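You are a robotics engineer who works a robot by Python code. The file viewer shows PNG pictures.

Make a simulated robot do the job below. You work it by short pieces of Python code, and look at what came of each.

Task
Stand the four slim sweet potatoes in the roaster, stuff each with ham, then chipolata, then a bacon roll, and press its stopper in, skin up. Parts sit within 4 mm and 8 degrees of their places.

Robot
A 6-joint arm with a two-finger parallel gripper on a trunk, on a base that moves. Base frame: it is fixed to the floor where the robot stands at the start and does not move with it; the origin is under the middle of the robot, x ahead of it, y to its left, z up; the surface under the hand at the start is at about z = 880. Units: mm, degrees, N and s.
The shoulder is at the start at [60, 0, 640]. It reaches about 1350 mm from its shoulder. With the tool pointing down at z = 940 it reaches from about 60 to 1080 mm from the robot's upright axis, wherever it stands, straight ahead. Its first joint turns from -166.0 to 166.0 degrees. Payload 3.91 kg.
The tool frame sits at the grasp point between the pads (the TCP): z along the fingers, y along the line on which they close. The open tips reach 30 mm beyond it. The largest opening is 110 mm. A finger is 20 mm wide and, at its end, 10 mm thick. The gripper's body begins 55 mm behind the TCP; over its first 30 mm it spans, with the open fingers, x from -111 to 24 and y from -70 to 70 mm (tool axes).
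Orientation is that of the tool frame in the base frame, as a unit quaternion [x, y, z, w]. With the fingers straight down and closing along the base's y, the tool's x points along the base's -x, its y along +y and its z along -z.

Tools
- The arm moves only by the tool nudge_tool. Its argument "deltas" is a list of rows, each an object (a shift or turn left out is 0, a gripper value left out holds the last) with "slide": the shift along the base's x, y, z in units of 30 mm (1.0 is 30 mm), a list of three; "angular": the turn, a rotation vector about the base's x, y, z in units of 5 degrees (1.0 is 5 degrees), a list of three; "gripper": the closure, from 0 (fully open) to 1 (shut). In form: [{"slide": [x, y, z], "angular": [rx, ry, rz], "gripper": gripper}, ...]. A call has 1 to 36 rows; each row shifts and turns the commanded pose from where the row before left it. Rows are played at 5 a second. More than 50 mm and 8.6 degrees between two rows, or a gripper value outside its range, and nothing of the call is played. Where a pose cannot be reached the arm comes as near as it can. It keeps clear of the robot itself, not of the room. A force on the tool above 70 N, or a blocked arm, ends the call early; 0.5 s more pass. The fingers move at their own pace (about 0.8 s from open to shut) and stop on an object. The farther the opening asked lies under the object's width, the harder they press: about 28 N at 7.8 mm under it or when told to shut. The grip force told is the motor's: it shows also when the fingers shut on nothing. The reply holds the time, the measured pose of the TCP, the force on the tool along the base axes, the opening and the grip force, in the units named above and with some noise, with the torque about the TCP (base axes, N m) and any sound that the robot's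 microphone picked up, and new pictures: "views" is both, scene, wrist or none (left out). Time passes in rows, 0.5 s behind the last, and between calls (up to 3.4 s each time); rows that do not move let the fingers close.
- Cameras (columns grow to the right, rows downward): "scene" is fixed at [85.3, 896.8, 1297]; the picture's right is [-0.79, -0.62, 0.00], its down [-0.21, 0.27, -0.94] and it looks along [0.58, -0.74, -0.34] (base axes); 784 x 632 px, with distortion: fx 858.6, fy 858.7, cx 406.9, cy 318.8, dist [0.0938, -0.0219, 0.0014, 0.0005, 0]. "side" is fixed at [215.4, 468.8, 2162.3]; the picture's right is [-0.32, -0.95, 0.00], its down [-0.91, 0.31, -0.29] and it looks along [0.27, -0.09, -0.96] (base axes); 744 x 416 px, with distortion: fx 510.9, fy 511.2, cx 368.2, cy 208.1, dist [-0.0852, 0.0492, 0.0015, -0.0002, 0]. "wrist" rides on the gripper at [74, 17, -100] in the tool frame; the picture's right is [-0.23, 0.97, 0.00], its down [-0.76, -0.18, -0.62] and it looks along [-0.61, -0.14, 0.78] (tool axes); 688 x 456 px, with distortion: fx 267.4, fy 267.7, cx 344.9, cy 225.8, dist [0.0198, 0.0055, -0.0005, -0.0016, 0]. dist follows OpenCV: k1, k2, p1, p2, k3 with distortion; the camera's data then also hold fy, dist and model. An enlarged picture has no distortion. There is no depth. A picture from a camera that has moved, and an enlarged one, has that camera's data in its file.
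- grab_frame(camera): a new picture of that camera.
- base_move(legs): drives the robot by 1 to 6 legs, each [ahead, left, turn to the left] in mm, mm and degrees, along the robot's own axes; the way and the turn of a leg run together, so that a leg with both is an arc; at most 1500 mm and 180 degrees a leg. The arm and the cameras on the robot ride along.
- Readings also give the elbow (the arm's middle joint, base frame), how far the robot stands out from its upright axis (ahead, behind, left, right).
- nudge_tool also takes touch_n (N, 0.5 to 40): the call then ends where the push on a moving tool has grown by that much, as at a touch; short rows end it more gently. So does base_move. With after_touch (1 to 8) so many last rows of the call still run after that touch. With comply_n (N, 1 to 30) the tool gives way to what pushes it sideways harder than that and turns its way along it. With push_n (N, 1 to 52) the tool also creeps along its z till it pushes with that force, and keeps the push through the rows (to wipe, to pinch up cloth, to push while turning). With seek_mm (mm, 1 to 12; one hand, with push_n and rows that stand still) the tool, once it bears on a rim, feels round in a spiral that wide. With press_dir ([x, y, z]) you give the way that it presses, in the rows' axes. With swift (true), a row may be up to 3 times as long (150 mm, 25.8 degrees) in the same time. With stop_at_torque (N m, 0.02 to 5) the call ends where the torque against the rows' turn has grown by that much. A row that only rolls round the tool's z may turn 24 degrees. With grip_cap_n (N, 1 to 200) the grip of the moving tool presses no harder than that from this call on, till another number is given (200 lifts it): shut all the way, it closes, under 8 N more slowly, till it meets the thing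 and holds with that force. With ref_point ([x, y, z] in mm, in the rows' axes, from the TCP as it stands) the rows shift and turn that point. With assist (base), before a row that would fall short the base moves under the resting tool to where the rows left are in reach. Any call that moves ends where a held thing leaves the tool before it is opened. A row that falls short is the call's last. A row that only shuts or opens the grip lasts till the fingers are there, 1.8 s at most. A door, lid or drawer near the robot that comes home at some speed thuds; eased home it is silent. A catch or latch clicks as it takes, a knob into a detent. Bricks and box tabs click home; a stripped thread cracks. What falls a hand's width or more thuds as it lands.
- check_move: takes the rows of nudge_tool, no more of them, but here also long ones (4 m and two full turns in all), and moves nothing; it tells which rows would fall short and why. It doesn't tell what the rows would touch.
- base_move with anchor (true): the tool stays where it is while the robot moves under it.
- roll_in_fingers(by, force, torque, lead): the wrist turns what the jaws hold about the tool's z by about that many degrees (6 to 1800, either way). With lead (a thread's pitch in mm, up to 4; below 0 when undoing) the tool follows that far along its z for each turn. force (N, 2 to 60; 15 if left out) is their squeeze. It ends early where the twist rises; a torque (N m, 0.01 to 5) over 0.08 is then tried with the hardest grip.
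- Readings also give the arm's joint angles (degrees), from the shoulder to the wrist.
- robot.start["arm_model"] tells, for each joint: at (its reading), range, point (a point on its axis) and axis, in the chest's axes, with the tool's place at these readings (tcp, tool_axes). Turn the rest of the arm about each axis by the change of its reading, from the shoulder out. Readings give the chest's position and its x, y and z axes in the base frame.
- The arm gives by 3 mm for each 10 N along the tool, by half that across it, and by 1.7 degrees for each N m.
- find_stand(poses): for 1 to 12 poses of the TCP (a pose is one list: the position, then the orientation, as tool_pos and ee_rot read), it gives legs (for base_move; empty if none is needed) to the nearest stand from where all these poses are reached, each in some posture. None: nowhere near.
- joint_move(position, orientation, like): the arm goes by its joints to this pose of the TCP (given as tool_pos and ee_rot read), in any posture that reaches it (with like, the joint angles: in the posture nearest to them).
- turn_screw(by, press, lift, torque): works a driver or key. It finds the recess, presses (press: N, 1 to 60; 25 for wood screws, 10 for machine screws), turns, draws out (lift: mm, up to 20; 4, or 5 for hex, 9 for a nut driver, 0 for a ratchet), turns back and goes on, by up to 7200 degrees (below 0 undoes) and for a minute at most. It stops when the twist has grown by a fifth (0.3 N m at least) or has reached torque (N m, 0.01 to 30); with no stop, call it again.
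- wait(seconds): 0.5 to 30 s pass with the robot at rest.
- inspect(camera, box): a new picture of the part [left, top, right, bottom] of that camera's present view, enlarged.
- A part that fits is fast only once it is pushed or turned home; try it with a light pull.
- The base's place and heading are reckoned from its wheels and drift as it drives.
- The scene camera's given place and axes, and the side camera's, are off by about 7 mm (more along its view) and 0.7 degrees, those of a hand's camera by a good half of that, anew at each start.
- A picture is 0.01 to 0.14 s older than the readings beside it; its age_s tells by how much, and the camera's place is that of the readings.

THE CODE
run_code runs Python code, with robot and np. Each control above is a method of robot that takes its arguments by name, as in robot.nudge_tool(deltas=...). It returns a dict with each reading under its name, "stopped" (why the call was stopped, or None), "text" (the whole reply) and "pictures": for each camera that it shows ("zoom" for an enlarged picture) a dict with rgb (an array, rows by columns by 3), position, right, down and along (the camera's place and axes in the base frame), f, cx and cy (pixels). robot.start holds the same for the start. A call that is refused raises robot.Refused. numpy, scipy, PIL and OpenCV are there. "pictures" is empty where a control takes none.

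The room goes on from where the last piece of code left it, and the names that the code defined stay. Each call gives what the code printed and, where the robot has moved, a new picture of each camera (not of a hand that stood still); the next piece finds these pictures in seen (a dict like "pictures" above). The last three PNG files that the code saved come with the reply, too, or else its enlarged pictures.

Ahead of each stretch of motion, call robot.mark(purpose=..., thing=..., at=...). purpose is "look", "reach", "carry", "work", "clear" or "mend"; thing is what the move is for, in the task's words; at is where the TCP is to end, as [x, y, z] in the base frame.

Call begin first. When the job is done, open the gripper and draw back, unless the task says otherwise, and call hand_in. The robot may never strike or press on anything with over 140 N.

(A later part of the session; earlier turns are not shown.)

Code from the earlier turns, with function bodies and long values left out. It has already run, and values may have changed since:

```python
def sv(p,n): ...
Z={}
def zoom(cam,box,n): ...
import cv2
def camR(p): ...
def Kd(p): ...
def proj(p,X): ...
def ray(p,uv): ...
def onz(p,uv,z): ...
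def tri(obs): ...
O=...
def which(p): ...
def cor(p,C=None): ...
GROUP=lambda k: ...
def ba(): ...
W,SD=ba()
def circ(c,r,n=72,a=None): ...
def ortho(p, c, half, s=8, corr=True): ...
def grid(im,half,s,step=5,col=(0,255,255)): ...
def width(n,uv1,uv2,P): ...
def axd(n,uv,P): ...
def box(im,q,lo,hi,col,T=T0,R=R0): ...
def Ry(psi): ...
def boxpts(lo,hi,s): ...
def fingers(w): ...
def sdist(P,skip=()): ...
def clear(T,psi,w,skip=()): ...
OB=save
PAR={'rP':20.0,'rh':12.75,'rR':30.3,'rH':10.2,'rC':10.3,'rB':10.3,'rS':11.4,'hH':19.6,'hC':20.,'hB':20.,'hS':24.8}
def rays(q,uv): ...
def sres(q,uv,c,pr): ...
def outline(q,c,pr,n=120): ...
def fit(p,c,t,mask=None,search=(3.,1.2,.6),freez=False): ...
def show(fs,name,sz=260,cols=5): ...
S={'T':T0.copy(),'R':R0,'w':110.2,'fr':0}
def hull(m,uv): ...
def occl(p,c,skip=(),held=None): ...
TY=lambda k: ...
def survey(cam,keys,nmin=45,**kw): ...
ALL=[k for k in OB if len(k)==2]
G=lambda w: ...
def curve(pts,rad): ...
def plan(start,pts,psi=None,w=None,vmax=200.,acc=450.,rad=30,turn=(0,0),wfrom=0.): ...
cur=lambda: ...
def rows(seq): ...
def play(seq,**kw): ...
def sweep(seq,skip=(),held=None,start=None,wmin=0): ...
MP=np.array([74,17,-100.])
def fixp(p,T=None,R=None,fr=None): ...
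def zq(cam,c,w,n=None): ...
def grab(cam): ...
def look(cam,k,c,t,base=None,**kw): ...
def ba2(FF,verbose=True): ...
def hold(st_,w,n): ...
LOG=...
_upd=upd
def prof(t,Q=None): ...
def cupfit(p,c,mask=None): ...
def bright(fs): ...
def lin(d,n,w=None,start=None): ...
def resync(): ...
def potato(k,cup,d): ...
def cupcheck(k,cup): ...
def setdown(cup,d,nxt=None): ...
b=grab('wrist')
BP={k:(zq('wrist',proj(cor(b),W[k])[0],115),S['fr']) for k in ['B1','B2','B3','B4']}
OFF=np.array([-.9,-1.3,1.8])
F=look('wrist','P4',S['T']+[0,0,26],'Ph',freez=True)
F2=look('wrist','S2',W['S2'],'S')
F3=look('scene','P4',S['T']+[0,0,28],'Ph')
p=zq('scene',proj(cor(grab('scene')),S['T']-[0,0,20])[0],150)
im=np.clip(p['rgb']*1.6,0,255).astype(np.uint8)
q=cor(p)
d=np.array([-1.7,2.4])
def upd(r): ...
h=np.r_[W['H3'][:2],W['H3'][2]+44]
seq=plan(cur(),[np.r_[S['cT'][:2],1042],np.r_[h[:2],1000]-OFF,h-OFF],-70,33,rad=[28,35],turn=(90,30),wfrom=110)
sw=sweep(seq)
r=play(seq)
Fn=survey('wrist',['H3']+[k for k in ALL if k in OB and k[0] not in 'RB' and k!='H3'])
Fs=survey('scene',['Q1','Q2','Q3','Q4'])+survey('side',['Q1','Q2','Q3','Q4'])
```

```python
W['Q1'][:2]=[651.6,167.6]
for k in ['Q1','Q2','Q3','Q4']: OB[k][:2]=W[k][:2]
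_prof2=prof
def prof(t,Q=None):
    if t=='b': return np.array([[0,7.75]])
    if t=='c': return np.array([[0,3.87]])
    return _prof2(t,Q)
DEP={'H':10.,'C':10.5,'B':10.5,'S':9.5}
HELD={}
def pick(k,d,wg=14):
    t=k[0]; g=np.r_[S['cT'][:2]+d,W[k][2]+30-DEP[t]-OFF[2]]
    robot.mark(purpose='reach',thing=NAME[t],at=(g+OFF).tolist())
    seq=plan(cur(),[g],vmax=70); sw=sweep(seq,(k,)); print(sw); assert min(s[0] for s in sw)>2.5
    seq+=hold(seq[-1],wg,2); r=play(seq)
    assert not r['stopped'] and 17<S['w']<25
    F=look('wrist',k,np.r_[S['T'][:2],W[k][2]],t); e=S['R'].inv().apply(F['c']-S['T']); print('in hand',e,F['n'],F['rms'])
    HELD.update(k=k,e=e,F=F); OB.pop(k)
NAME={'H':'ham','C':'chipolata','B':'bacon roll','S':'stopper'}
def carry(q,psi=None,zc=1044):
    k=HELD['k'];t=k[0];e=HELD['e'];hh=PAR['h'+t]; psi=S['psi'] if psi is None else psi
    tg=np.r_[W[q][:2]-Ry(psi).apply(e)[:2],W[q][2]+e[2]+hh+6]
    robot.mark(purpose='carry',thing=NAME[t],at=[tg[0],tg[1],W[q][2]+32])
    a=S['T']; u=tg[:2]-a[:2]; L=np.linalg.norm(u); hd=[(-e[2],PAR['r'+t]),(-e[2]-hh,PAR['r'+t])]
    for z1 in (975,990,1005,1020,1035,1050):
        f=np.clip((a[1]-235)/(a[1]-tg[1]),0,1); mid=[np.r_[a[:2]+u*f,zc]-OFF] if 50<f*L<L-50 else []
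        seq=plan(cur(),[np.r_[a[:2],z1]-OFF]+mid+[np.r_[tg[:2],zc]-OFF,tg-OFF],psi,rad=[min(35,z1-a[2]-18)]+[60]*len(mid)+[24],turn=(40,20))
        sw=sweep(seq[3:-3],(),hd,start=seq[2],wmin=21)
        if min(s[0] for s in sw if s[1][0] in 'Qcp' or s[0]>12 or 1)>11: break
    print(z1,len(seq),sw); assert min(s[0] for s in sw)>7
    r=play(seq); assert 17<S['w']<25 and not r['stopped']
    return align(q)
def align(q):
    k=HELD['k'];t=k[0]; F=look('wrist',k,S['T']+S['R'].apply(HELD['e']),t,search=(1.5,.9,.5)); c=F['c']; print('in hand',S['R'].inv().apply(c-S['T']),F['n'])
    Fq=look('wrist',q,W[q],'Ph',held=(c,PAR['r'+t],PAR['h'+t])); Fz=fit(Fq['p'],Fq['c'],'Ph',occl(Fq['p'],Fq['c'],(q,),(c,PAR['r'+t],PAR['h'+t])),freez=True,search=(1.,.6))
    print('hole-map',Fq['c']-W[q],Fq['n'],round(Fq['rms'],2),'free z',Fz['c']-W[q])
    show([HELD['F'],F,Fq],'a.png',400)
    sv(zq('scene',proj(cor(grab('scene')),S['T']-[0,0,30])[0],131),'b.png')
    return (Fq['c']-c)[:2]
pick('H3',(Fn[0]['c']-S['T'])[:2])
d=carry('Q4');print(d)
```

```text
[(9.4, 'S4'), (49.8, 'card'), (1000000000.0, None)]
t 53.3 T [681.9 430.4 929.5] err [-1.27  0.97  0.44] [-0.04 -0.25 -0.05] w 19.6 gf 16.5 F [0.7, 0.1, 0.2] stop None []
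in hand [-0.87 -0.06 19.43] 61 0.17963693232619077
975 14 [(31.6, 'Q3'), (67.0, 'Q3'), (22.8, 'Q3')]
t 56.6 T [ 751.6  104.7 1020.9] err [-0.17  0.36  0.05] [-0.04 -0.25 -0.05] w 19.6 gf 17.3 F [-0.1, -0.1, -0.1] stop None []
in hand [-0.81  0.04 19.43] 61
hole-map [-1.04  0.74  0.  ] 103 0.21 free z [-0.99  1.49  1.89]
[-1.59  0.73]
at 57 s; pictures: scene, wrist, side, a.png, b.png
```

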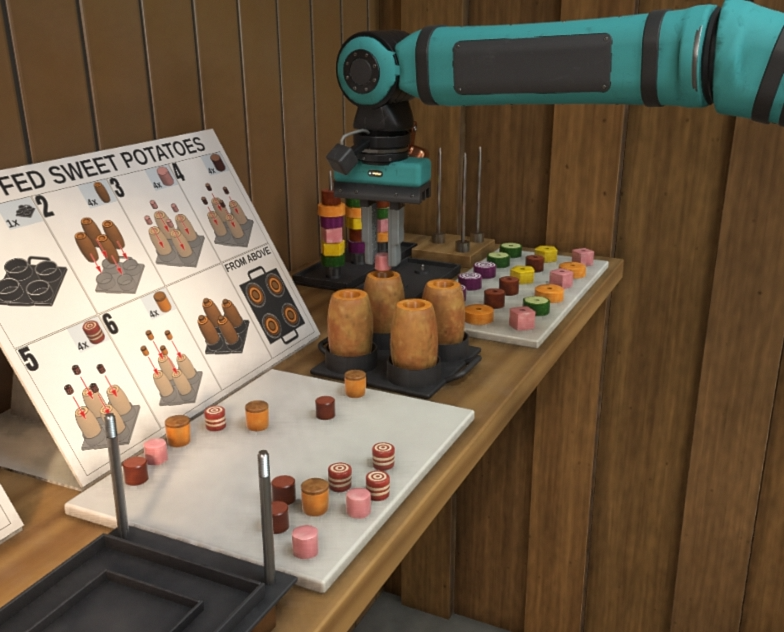

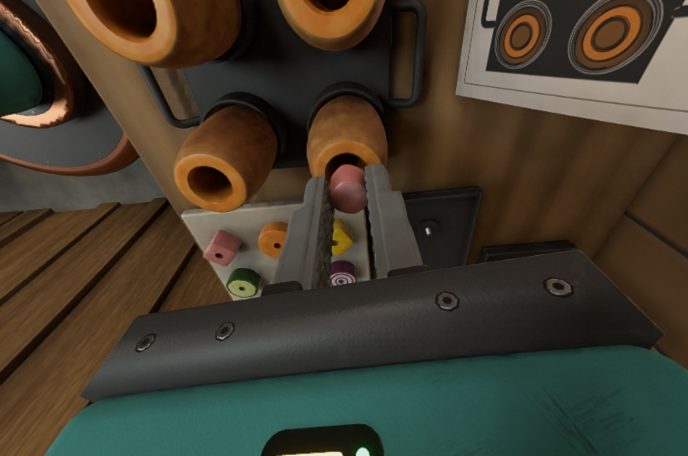

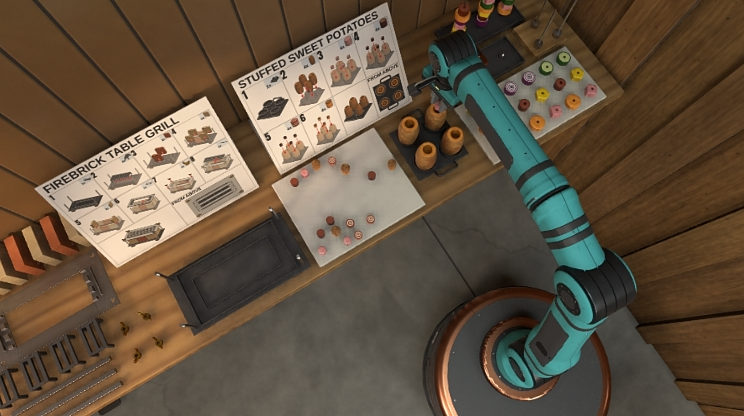

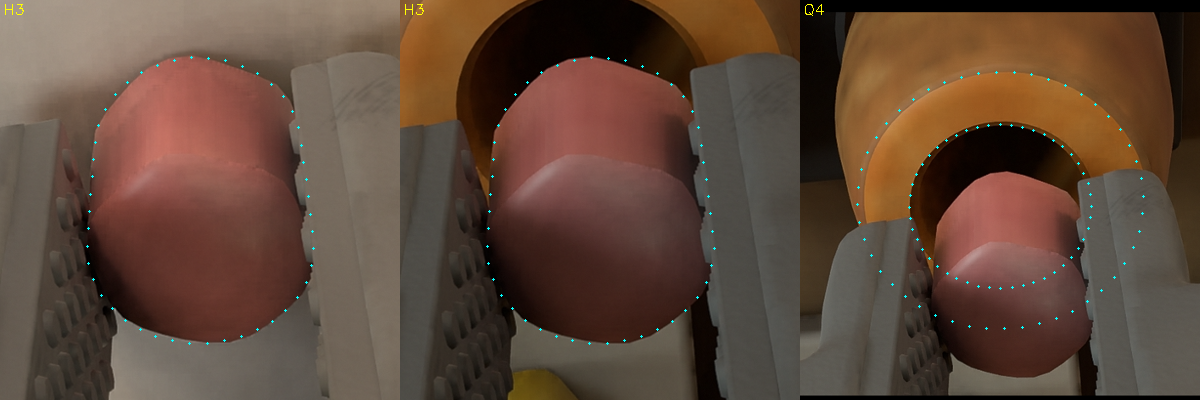

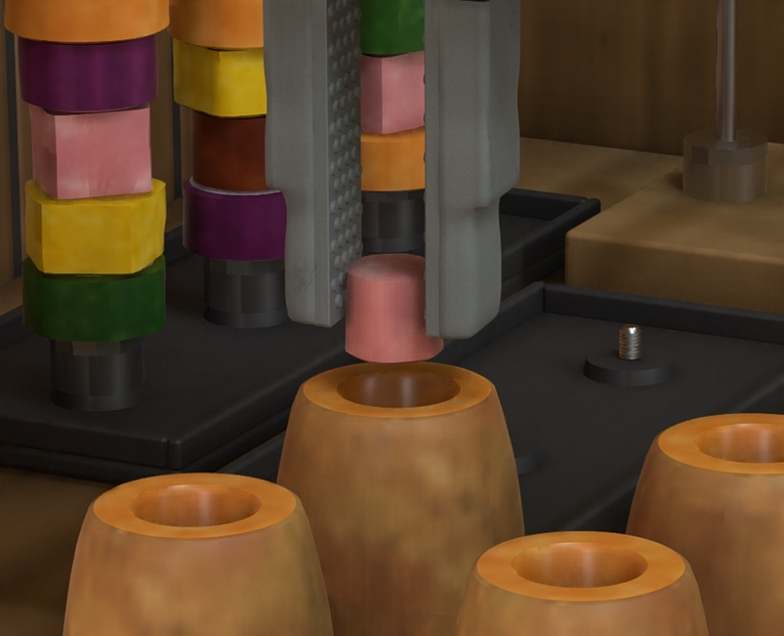

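```python
def insert(q,d):
    t=HELD['k'][0]; dz=W[q][2]+32.2-S['T'][2]
    seq=lin([d[0],d[1],-2.5],1); seq+=lin([0,0,dz+2.5],3,start=seq[-1])
    r=play(seq,touch_n=4)
    assert not r['stopped'] or S['T'][2]<W[q][2]+34,'blocked'
    assert abs(r['force'][2])<4
    robot.mark(purpose='clear',thing=NAME[t],at=S['T'].tolist())
    r=play(hold(cur(),32,1))
    return zq('wrist',(348,175),140)['rgb']
def hover(k,psi,w=32,first=None):
    t=k[0]; h=np.r_[W[k][:2],W[k][2]+44]
    robot.mark(purpose='reach',thing=NAME[t],at=[h[0],h[1],W[k][2]+30-DEP[t]])
    a=S['T']; u=h[:2]-a[:2]; L=np.linalg.norm(u); zc=max(1036,a[2]+26)
    for z1 in (990,1005,1020,1036,1050):
        f=np.clip((235-a[1])/(h[1]-a[1]),0,1); mid=[np.r_[a[:2]+u*f,zc]-OFF] if 50<f*L<L-50 else []
        seq=plan(cur(),[np.r_[a[:2],zc]-OFF]+mid+[np.r_[h[:2],z1]-OFF,h-OFF],psi,w,rad=[first or 22]+[60]*len(mid)+[32],turn=(20,25))
        sw=sweep(seq[2:],(),start=seq[1])
        if min(s[0] for s in sw)>11: break
    print(z1,len(seq),sw); assert min(s[0] for s in sw)>7
    c=robot.check_move(deltas=rows(seq))['text']; assert 'every row' in c,c
    r=play(seq); assert not r['stopped']
    F=look('wrist',k,W[k],t,search=(2.,1.,.5)) if t!='B' else bacon(k,W[k]); print(k,'seen-map',F['c']-W[k],F['n'],round(F['rms'],2)); HELD['Fh']=F
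    return (F['c']-S['T'])[:2]
def bacon(k,c):
    p=zq('wrist',proj(cor(grab('wrist')),c)[0],115); o=ortho(p,c,12,6).astype(np.float32); g=o[...,1]/(o[...,0]+5)
    y,x=(np.mgrid[:108,:108]-53.5)/6; rr=np.hypot(x,y); T=(((rr>1.94)&(rr<3.87))|((rr>5.8)&(rr<7.75))).astype(np.float32); T=np.where(rr<9,T-T[rr<9].mean(),0).astype(np.float32)
    m=cv2.matchTemplate(g,T,cv2.TM_CCORR); i,j=np.unravel_index(m.argmax(),m.shape); c=c-np.array([i-18,j-18,0])/6
    F=fit(p,c,'bc',None,search=(.7,.5)); F.update(k=k,fr=S['fr'],cam='wrist'); return F
im=insert('Q4',d); sv(im,'b.png')
d=hover('H4',-80);print(d); show([HELD['Fh']],'a.png',400)
sv(zq('side',(432,136),124),'c.png')
```

```text
t 57.9 T [ 749.7  104.2 1010.3] err [-0.48 -0.87  2.01] [-0.04 -0.25 -0.05] w 19.6 gf 16.3 F [-0.1, -0.9, 0.8] stop None []
t 58.5 T [ 750.1  103.7 1009.8] err [-0.08 -1.37  1.51] [-0.07 -0.09 -0.05] w 31.8 gf 0.0 F [-0.1, -0.4, -0.8] stop None []
990 15 [(13.6, 'H4'), (25.1, 'card'), (1000000000.0, None)]
t 62.6 T [715.1 478.8 955.5] err [-1.24 -2.37  2.1 ] [-0.16 -0.01  0.14] w 31.8 gf 0.1 F [0.5, -0.6, -0.6] stop None []
H4 seen-map [0.56 0.27 0.  ] 120 0.11
[0.98 0.86]
at 63 s; pictures: scene, wrist, side, b.png, a.png, c.png
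```

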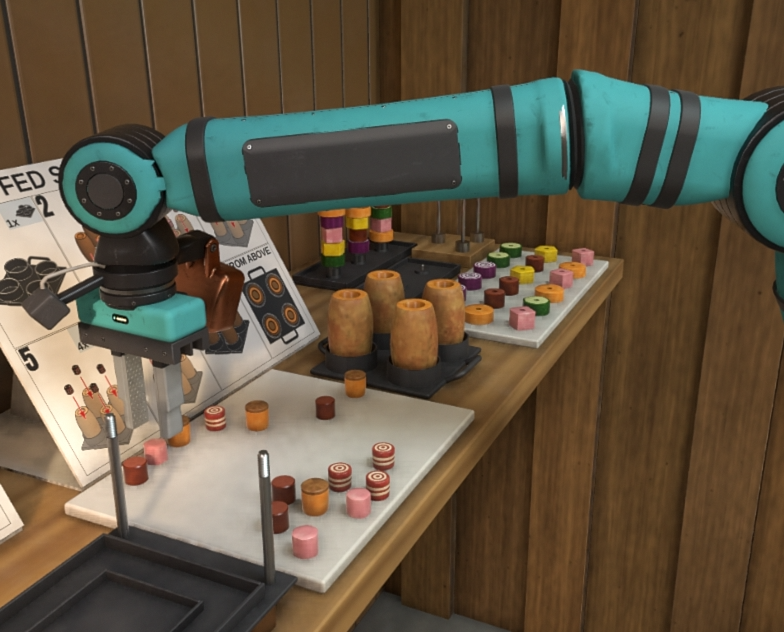

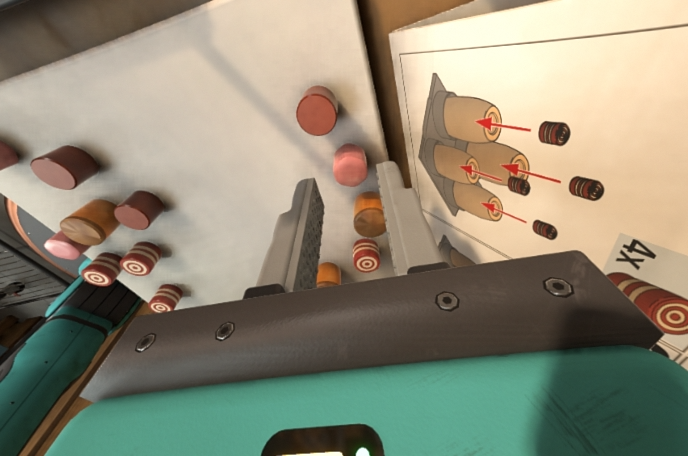

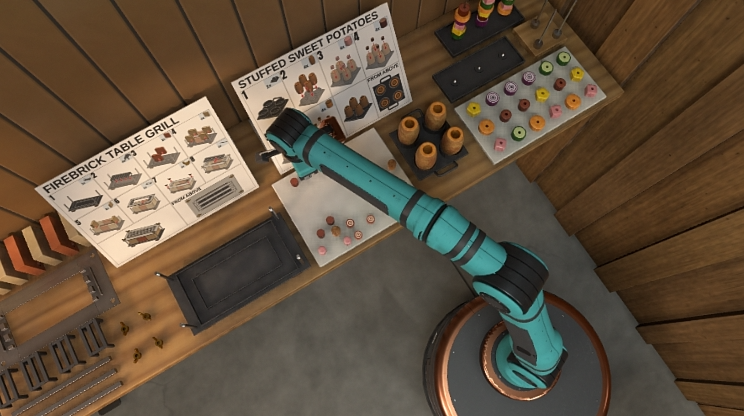

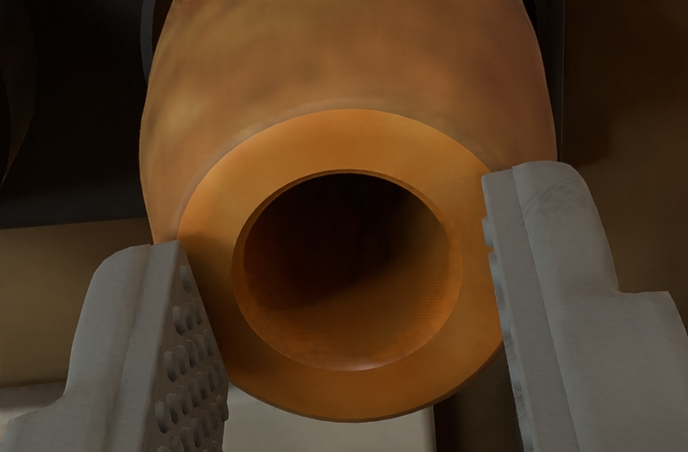

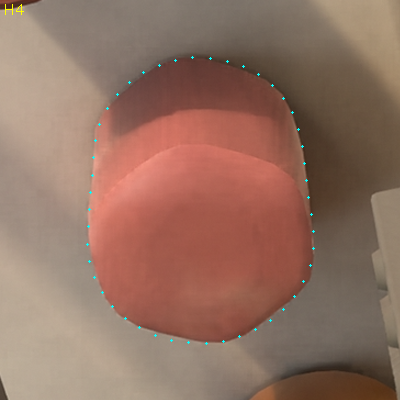

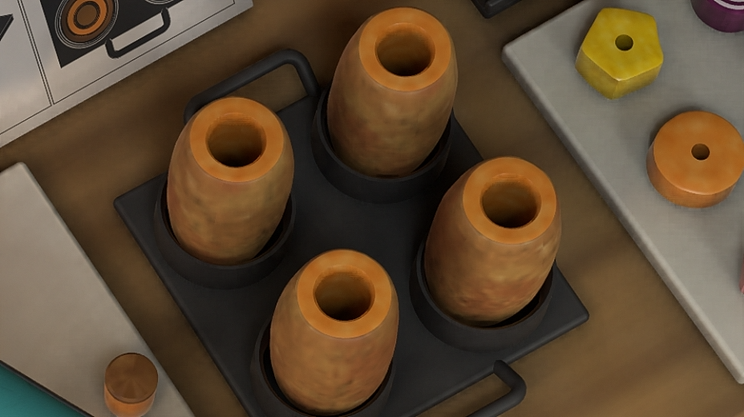

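```python
pick('H4',d)
d=carry('Q3');print(d)
```

```text
[(7.4, 'card'), (11.8, 'card'), (1000000000.0, None)]
t 64.5 T [716.5 482.2 931.2] err [-0.82  0.17  2.17] [ 0.01 -0.16  0.07] w 20.0 gf 16.8 F [0.6, 0.8, -0.4] stop None []
in hand [-0.25 -0.2  20.19] 64 0.1577642102985142
975 13 [(25.9, 'Q3'), (41.4, 'card'), (16.4, 'Q3')]
t 67.5 T [ 733.5  185.4 1022.1] err [-0.58 -3.43  1.28] [ 0.01 -0.16  0.07] w 20.0 gf 16.3 F [0.0, -0.6, 0.0] stop None []
in hand [-0.22 -0.17 20.19] 64
hole-map [-0.36  1.49  0.  ] 116 0.12 free z [-0.38  1.1  -1.01]
[-0.39  2.2 ]
at 67 s; pictures: scene, wrist, side, a.png, b.png
```

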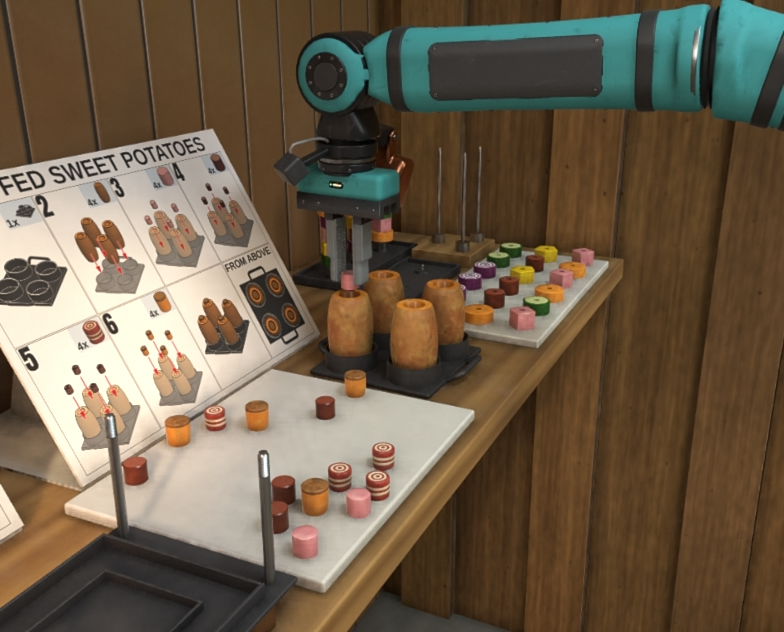

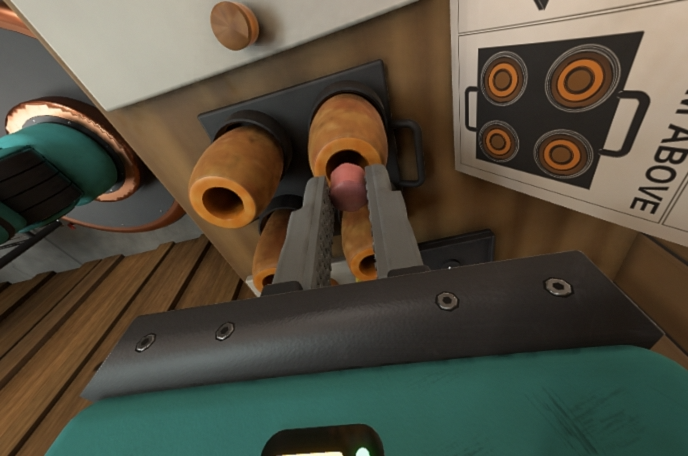

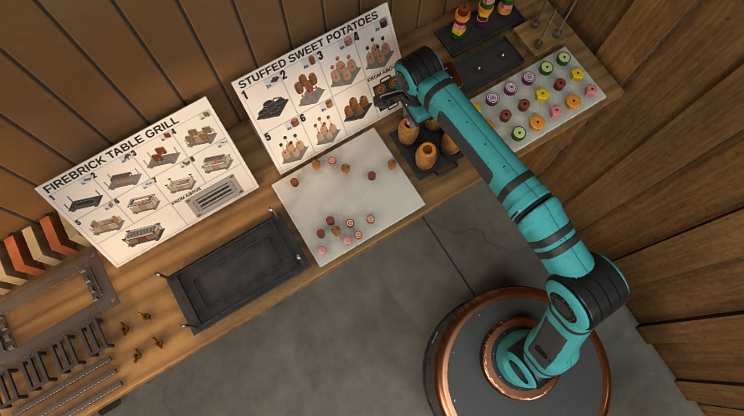

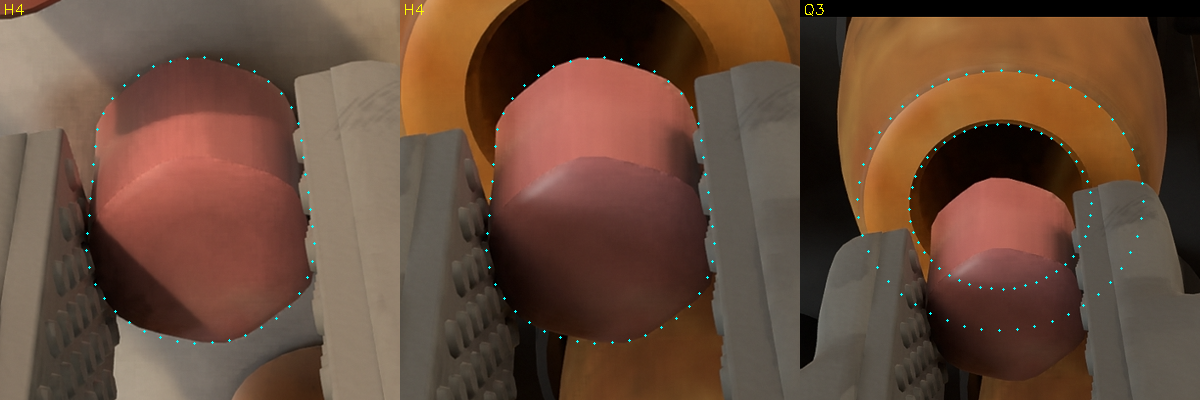

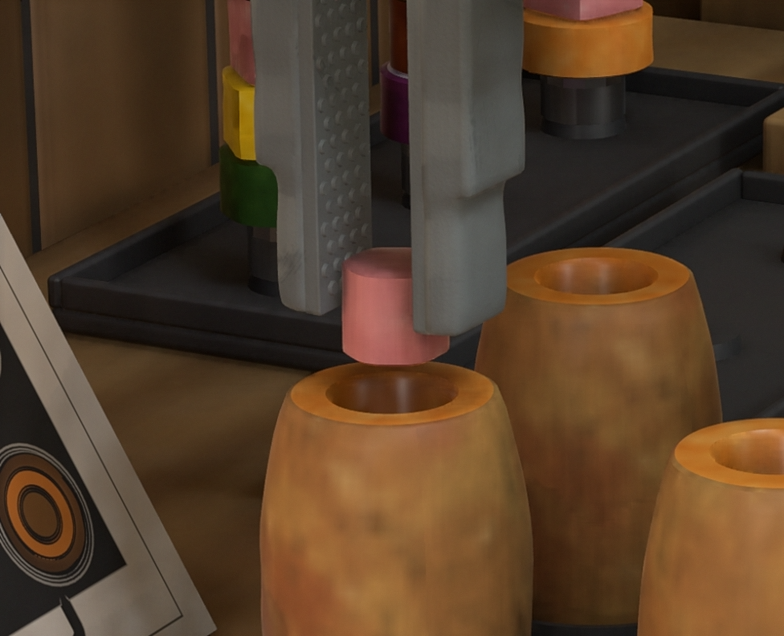

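```python
p1=tri([(cor(Z['s2']),(104,128)),(cor(Z['t2']),(92,362))])[0];p2=tri([(cor(Z['sb']),(19,259)),(cor(Z['t1']),(86,378))])[0]
print(p1,p2,tri([(cor(Z[n]),uv) for n,uv in O['card1']]),tri([(cor(Z['card']),(369,17)),(cor(Z['card2']),(535,9))]))
OB['post1']=[*p1[:2],p1[2]+1,5];OB['post2']=[*p2[:2],p2[2]+1,5]
def yaws(k,rng,w=31):
    T=np.r_[W[k][:2],W[k][2]+30-DEP[k[0]]]; print(k,' '.join('%d:%.0f/%.0f'%(psi,*[c[0] for c in clear(T,psi,w,(k,))]) for psi in rng))
yaws('H1',range(-120,-20,5));yaws('H2',range(-125,-90,3),29)
im=insert('Q3',d-[0,.2]); sv(im,'b.png')
```

```text
[ 482.97  550.33 1011.78] [ 614.77  581.69 1011.71] (array([738.25, 542.53, 887.13]), array([0.28, 0.28])) (array([ 980.38,  170.41, 1144.99]), array([0.38, 0.38]))
H1 -120:6/8 -115:6/12 -110:7/16 -105:8/18 -100:8/21 -95:7/18 -90:7/14 -85:6/11 -80:6/10 -75:6/10 -70:7/10 -65:8/10 -60:10/10 -55:12/10 -50:14/10 -45:16/10 -40:18/10 -35:20/10 -30:21/11 -25:22/12
H2 -125:2/60 -122:3/63 -119:4/62 -116:5/61 -113:6/59 -110:7/56 -107:6/51 -104:5/46 -101:4/41 -98:3/37 -95:2/33 -92:1/29
t 68.7 T [ 732.3  190.5 1010. ] err [-1.39 -0.33  1.72] [ 0.01 -0.16  0.07] w 20.0 gf 16.9 F [-0.3, -0.3, -0.3] stop None []
t 69.3 T [ 732.5  190.3 1009.6] err [-1.19 -0.53  1.32] [-0.16 -0.01  0.07] w 31.4 gf 0.1 F [-0.8, 0.4, 0.0] stop None []
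at 69 s; pictures: scene, wrist, side, b.png
```

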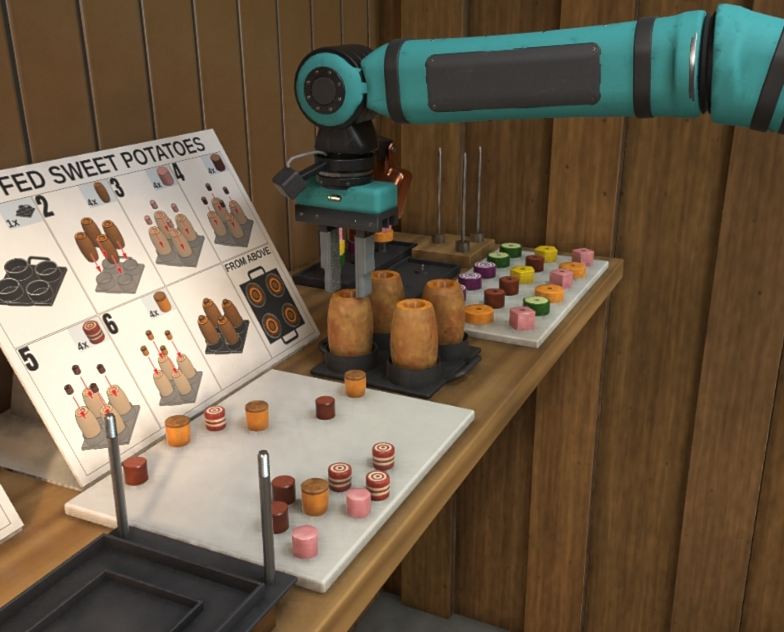

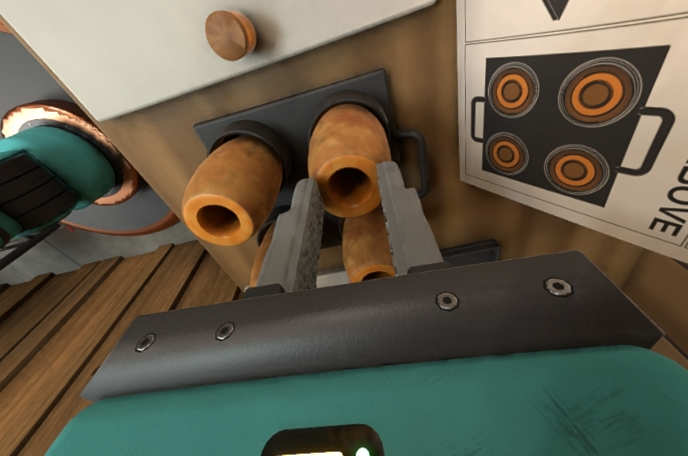

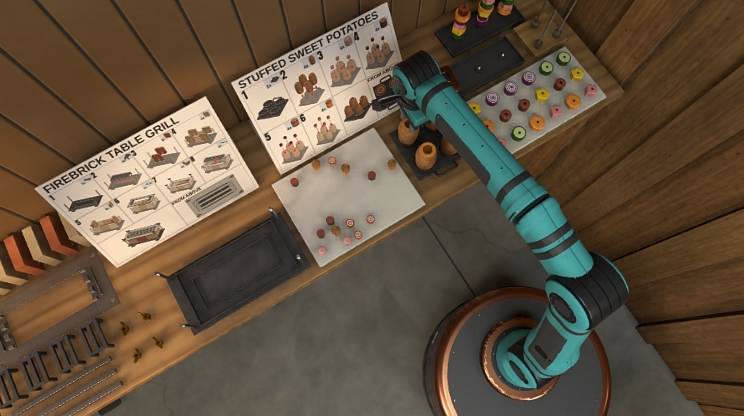

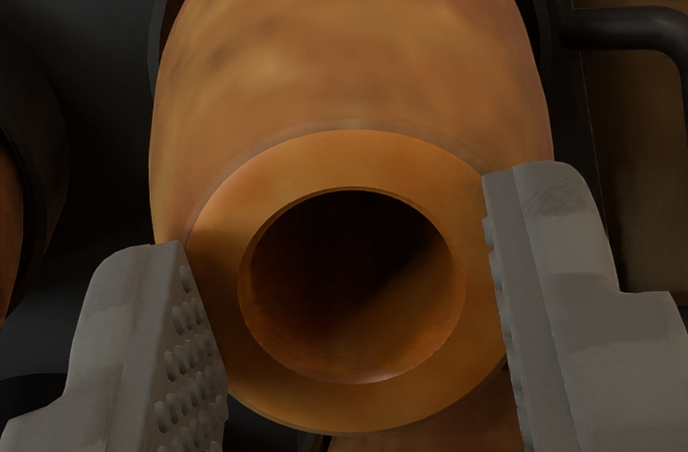

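```python
def resid(q):
    F=look('wrist',q,W[q],'Ph',freez=True); c=S['T']+S['R'].apply(HELD['e']); print('after: hole-part',(F['c']-c)[:2],'hole-map',F['c']-W[q]); return F
resid('Q3')
d=hover('H1',-100,31);print(d); show([HELD['Fh']],'a.png',400)
Fs=survey('scene',['Q3','Q4'])
```

```text
after: hole-part [ 0.41 -1.99] hole-map [-0.21 -0.11  0.42]
990 15 [(13.3, 'H1'), (19.7, 'post1'), (1000000000.0, None)]
t 72.7 T [502.8 496.9 954.8] err [-1.24 -0.37  1.49] [-0.15  0.18  0.02] w 31.4 gf 0.0 F [-0.2, -0.1, -0.1] stop None []
H1 seen-map [0.05 0.71 0.  ] 115 0.2
[-0.05  0.43]
scene Q3 [731.83 183.99] d [-1.37 -3.11] 239 0.29
scene Q4 [751.34 103.21] d [0.14 0.11] 240 0.13
at 73 s; pictures: scene, wrist, side, a.png
```

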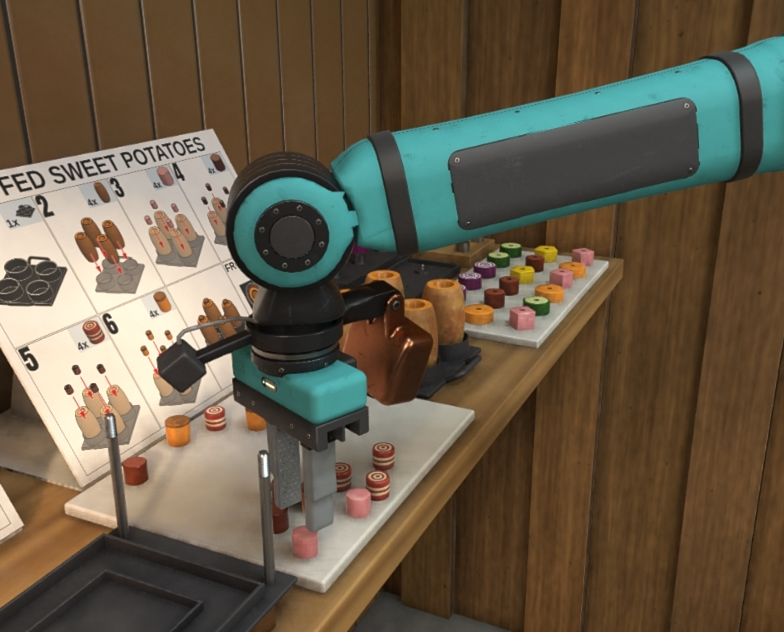

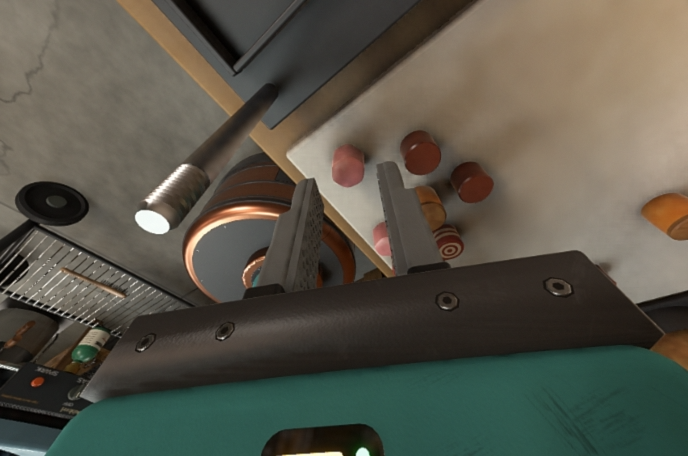

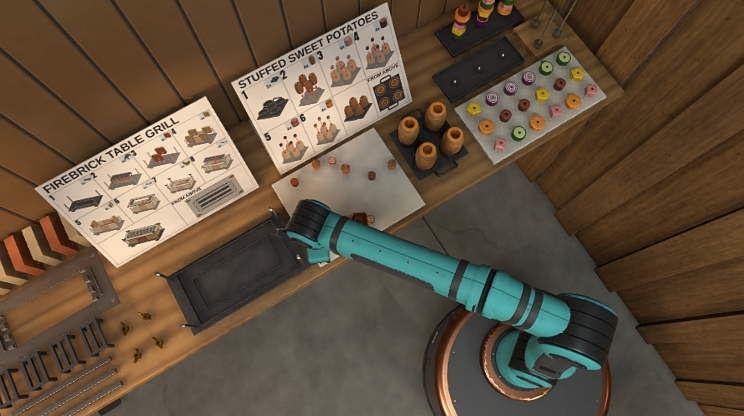

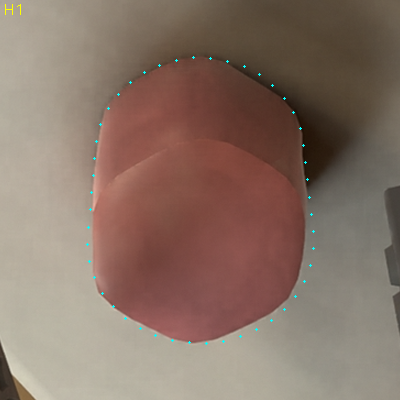

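```python
Fs=survey('side',['Q3','Q4'])
def carry(q,psi=None,zc=1046):
    k=HELD['k'];t=k[0];e=HELD['e'];hh=PAR['h'+t]; psi=S['psi'] if psi is None else psi
    tg=np.r_[W[q][:2]-Ry(psi).apply(e)[:2],W[q][2]+e[2]+hh+6]; O_=np.r_[OQ,OFF[2]]
    robot.mark(purpose='carry',thing=NAME[t],at=[tg[0],tg[1],W[q][2]+32])
    a=S['T']; u=tg[:2]-a[:2]; L=np.linalg.norm(u); hd=[(-e[2],PAR['r'+t]),(-e[2]-hh,PAR['r'+t])]
    for z1 in (975,990,1005,1020,1035,1050,1065):
        f=np.clip((a[1]-235)/(a[1]-tg[1]),0,1); mid=[np.r_[a[:2]+u*f,zc]-OFF] if 50<f*L<L-50 else []
        seq=plan(cur(),[np.r_[a[:2],z1]-OFF]+mid+[np.r_[tg[:2],zc]-O_,tg+[0,0,2]-O_],psi,rad=[min(35,z1-a[2]-18)]+[60]*len(mid)+[20],turn=(40,20),acc=380)
        sw=sweep(seq[3:-3],(),hd,start=seq[2],wmin=21)
        if min(s[0] for s in sw)>11: break
    seq+=lin([0,0,-2],2,start=seq[-1])
    print(z1,len(seq),sw); assert min(s[0] for s in sw)>7
    r=play(seq); assert 17<S['w']<25 and not r['stopped']
    return align(q)
OQ=np.array([-.5,-.9])
pick('H1',d)
d=carry('Q2');print(d)
```

```text
side Q3 [733.18 187.21] d [-0.02  0.11] 236 0.21
side Q4 [751.19 103.07] d [-0.01 -0.03] 232 0.21
[(7.0, 'C1'), (19.3, 'post1'), (1000000000.0, None)]
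t 75.3 T [501.8 497.2 932.1] err [-2.18 -0.5   3.24] [ 0.07 -0.09 -0.07] w 19.4 gf 16.9 F [0.2, -1.5, 2.5] stop None []
in hand [ 0.3   0.4  20.25] 61 0.1585371966290833
975 19 [(31.9, 'S1'), (46.7, 'post1'), (25.7, 'S1')]
t 79.3 T [ 669.8   84.7 1022.2] err [-0.35 -1.37  1.54] [ 0.16 -0.01 -0.07] w 19.4 gf 17.1 F [0.0, 0.2, 0.9] stop None []
in hand [ 0.37  0.35 20.25] 61
hole-map [0.02 0.29 0.  ] 106 0.13 free z [0.45 2.04 4.8 ]
[0.4  0.65]
at 79 s; pictures: scene, wrist, side, a.png, b.png
```

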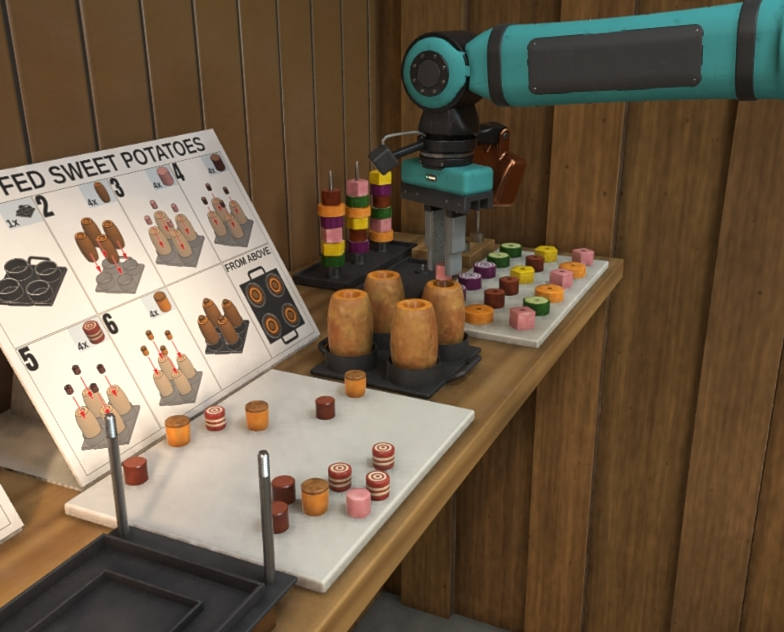

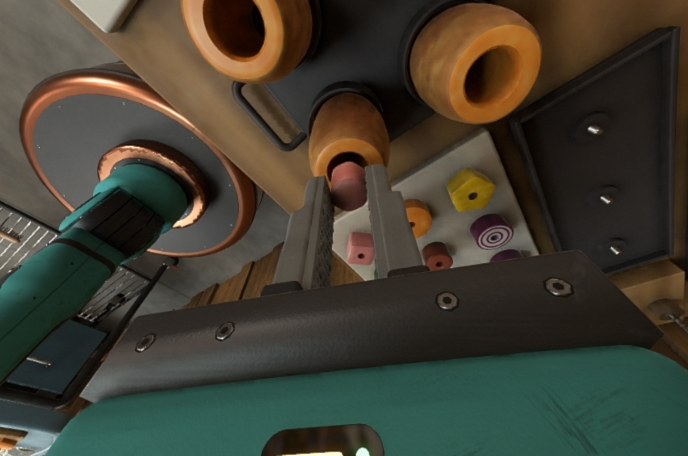

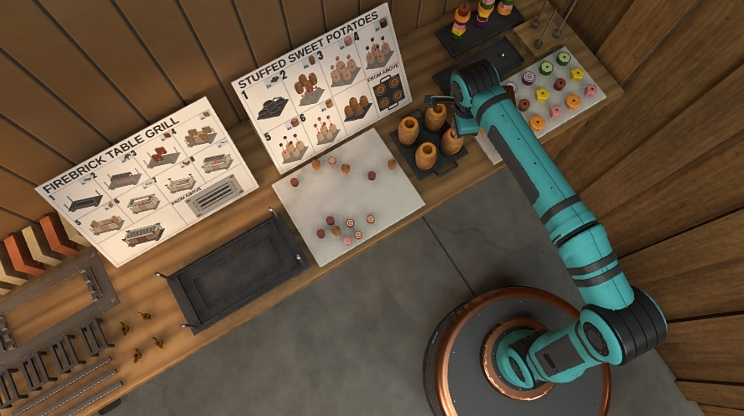

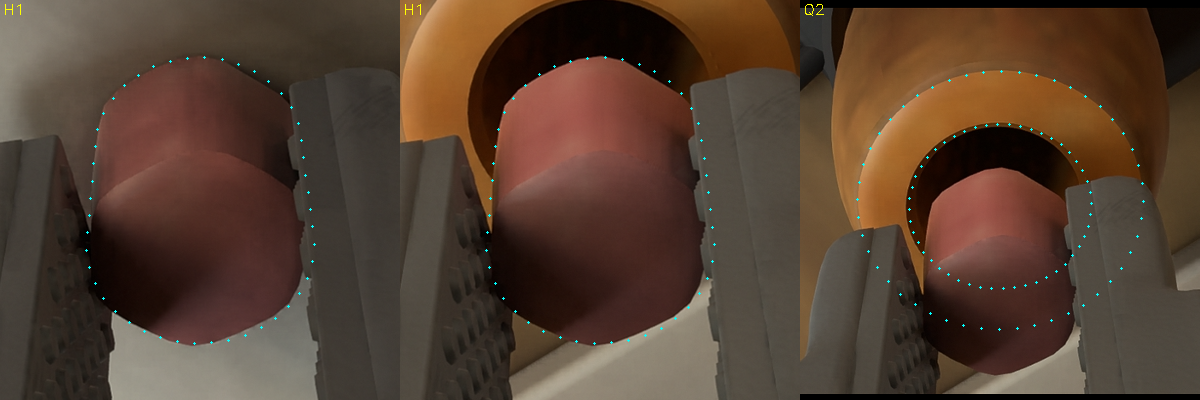

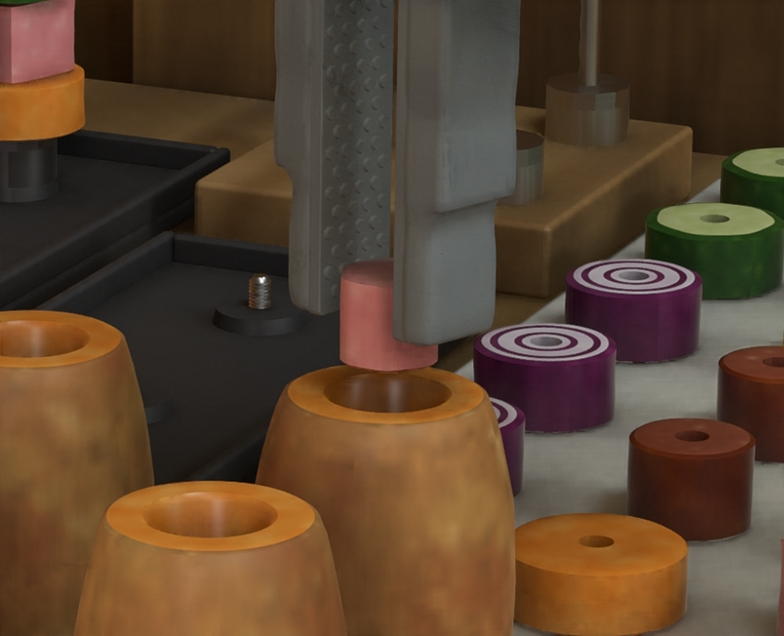

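```python
im=insert('Q2',d*.5); sv(im,'b.png'); resid('Q2')
d=hover('H2',-110,29);print(d); show([HELD['Fh']],'a.png',400)
```

```text
t 80.5 T [ 669.4   86.1 1009.2] err [-0.95 -0.3   1.41] [ 0.16 -0.01 -0.07] w 19.4 gf 16.9 F [-0.2, -0.2, -1.0] stop None []
t 81.2 T [ 669.3   86.3 1009.7] err [-1.05 -0.1   1.91] [ 0.16 -0.01 -0.07] w 31.8 gf 0.0 F [-0.5, -0.2, 0.8] stop None []
after: hole-part [0.24 0.51] hole-map [0.02 0.81 1.64]
1050 17 [(9.0, 'S1'), (63.9, 'post1'), (1000000000.0, None)]
t 84.9 T [507.3 429.2 953.7] err [-0.54 -0.34  0.55] [0.12 0.23 0.05] w 28.7 gf 0.0 F [0.9, 0.6, 0.0] stop None []
H2 seen-map [0.84 0.1  0.  ] 115 0.23
[0.84 0.04]
at 85 s; pictures: scene, wrist, side, b.png, a.png
```

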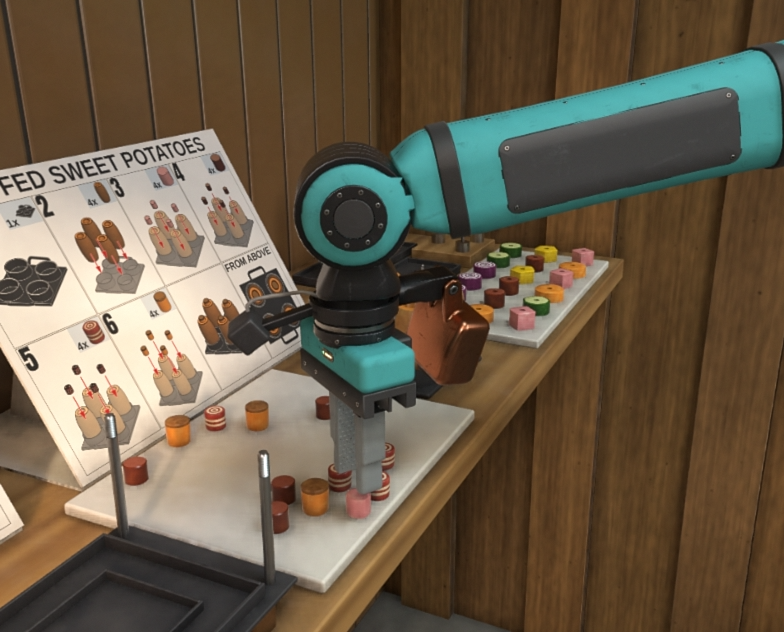

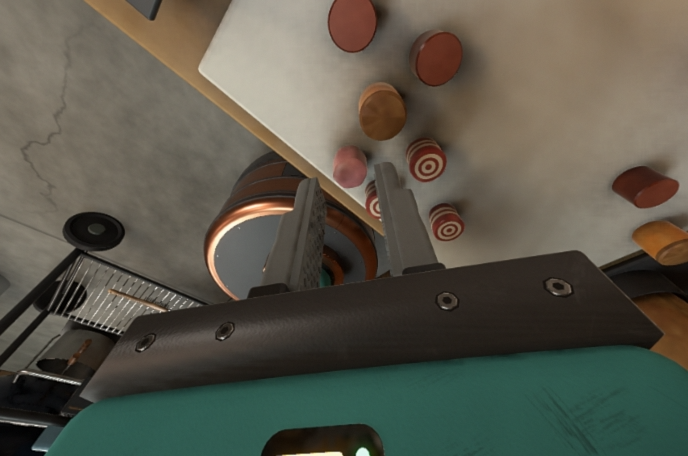

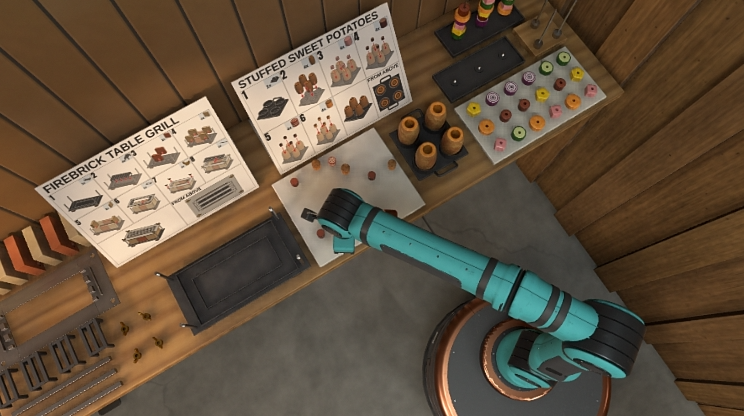

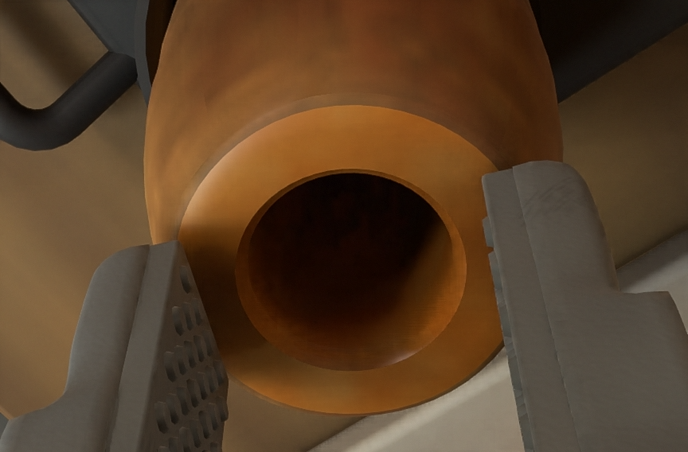

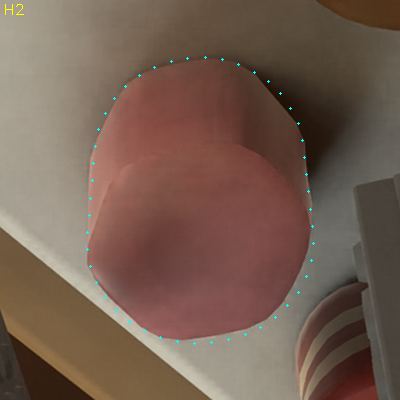

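```python
def hover(k,psi,w=32,first=None,zc=None):
    t=k[0]; h=np.r_[W[k][:2],W[k][2]+44]
    robot.mark(purpose='reach',thing=NAME[t],at=[h[0],h[1],W[k][2]+30-DEP[t]])
    a=S['T']; u=h[:2]-a[:2]; L=np.linalg.norm(u); zc=zc or max(1036,a[2]+26); th=min(11,min(c[0] for c in clear(h-OFF,psi,w))-.3)
    for z1 in (990,1005,1020,1036,1050):
        f=np.clip((235-a[1])/(h[1]-a[1]),0,1); mid=[np.r_[a[:2]+u*f,zc]-OFF] if 50<f*L<L-50 else []
        seq=plan(cur(),[np.r_[a[:2],zc]-OFF]+mid+[np.r_[h[:2],z1]-OFF,h-OFF],psi,w,rad=[first or 22]+[60]*len(mid)+[32],turn=(20,25))
        sw=sweep(seq[2:],(),start=seq[1])
        if min(s[0] for s in sw)>th: break
    print(z1,len(seq),sw); assert min(s[0] for s in sw)>6
    c=robot.check_move(deltas=rows(seq))['text']; assert 'every row' in c,c
    r=play(seq); assert not r['stopped']
    F=look('wrist',k,W[k],t,search=(2.,1.,.5)) if t!='B' else bacon(k,W[k]); print(k,'seen-map',F['c']-W[k],F['n'],round(F['rms'],2)); HELD['Fh']=F
    return (F['c']-S['T'])[:2]
for k in ['B2','B3']: F=bacon(k,W[k]); print(k,F['c']-W[k],F['n'],F['rms'])
pick('H2',d*.7)
d=carry('Q1',-95);print(d)
```

```text
B2 [0.46 0.81 0.  ] 240 0.055482658054579956
B3 [0.43 1.69 0.  ] 240 0.036853940148386
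[(6.2, 'S1'), (56.4, 'post1'), (1000000000.0, None)]
t 87.1 T [508.3 427.8 930. ] err [-0.13 -1.77  0.01] [-0.1   0.35  0.21] w 19.7 gf 16.7 F [-0.5, -0.4, -0.1] stop None []
in hand [-0.96  0.12 19.84] 61 0.1765228586563468
975 15 [(37.6, 'Q1'), (87.4, 'Q1'), (28.6, 'Q1')]
t 90.4 T [ 651.5  169.3 1023.9] err [-0.57 -0.17  2.11] [-0.23  0.25 -0.11] w 19.7 gf 16.6 F [0.4, 0.2, -0.6] stop None []
in hand [-0.93  0.14 19.84] 63
hole-map [-1.04 -0.04  0.  ] 107 0.07 free z [-1.27 -0.68 -1.68]
[-0.81 -0.01]
at 90 s; pictures: scene, wrist, side, a.png, b.png
```

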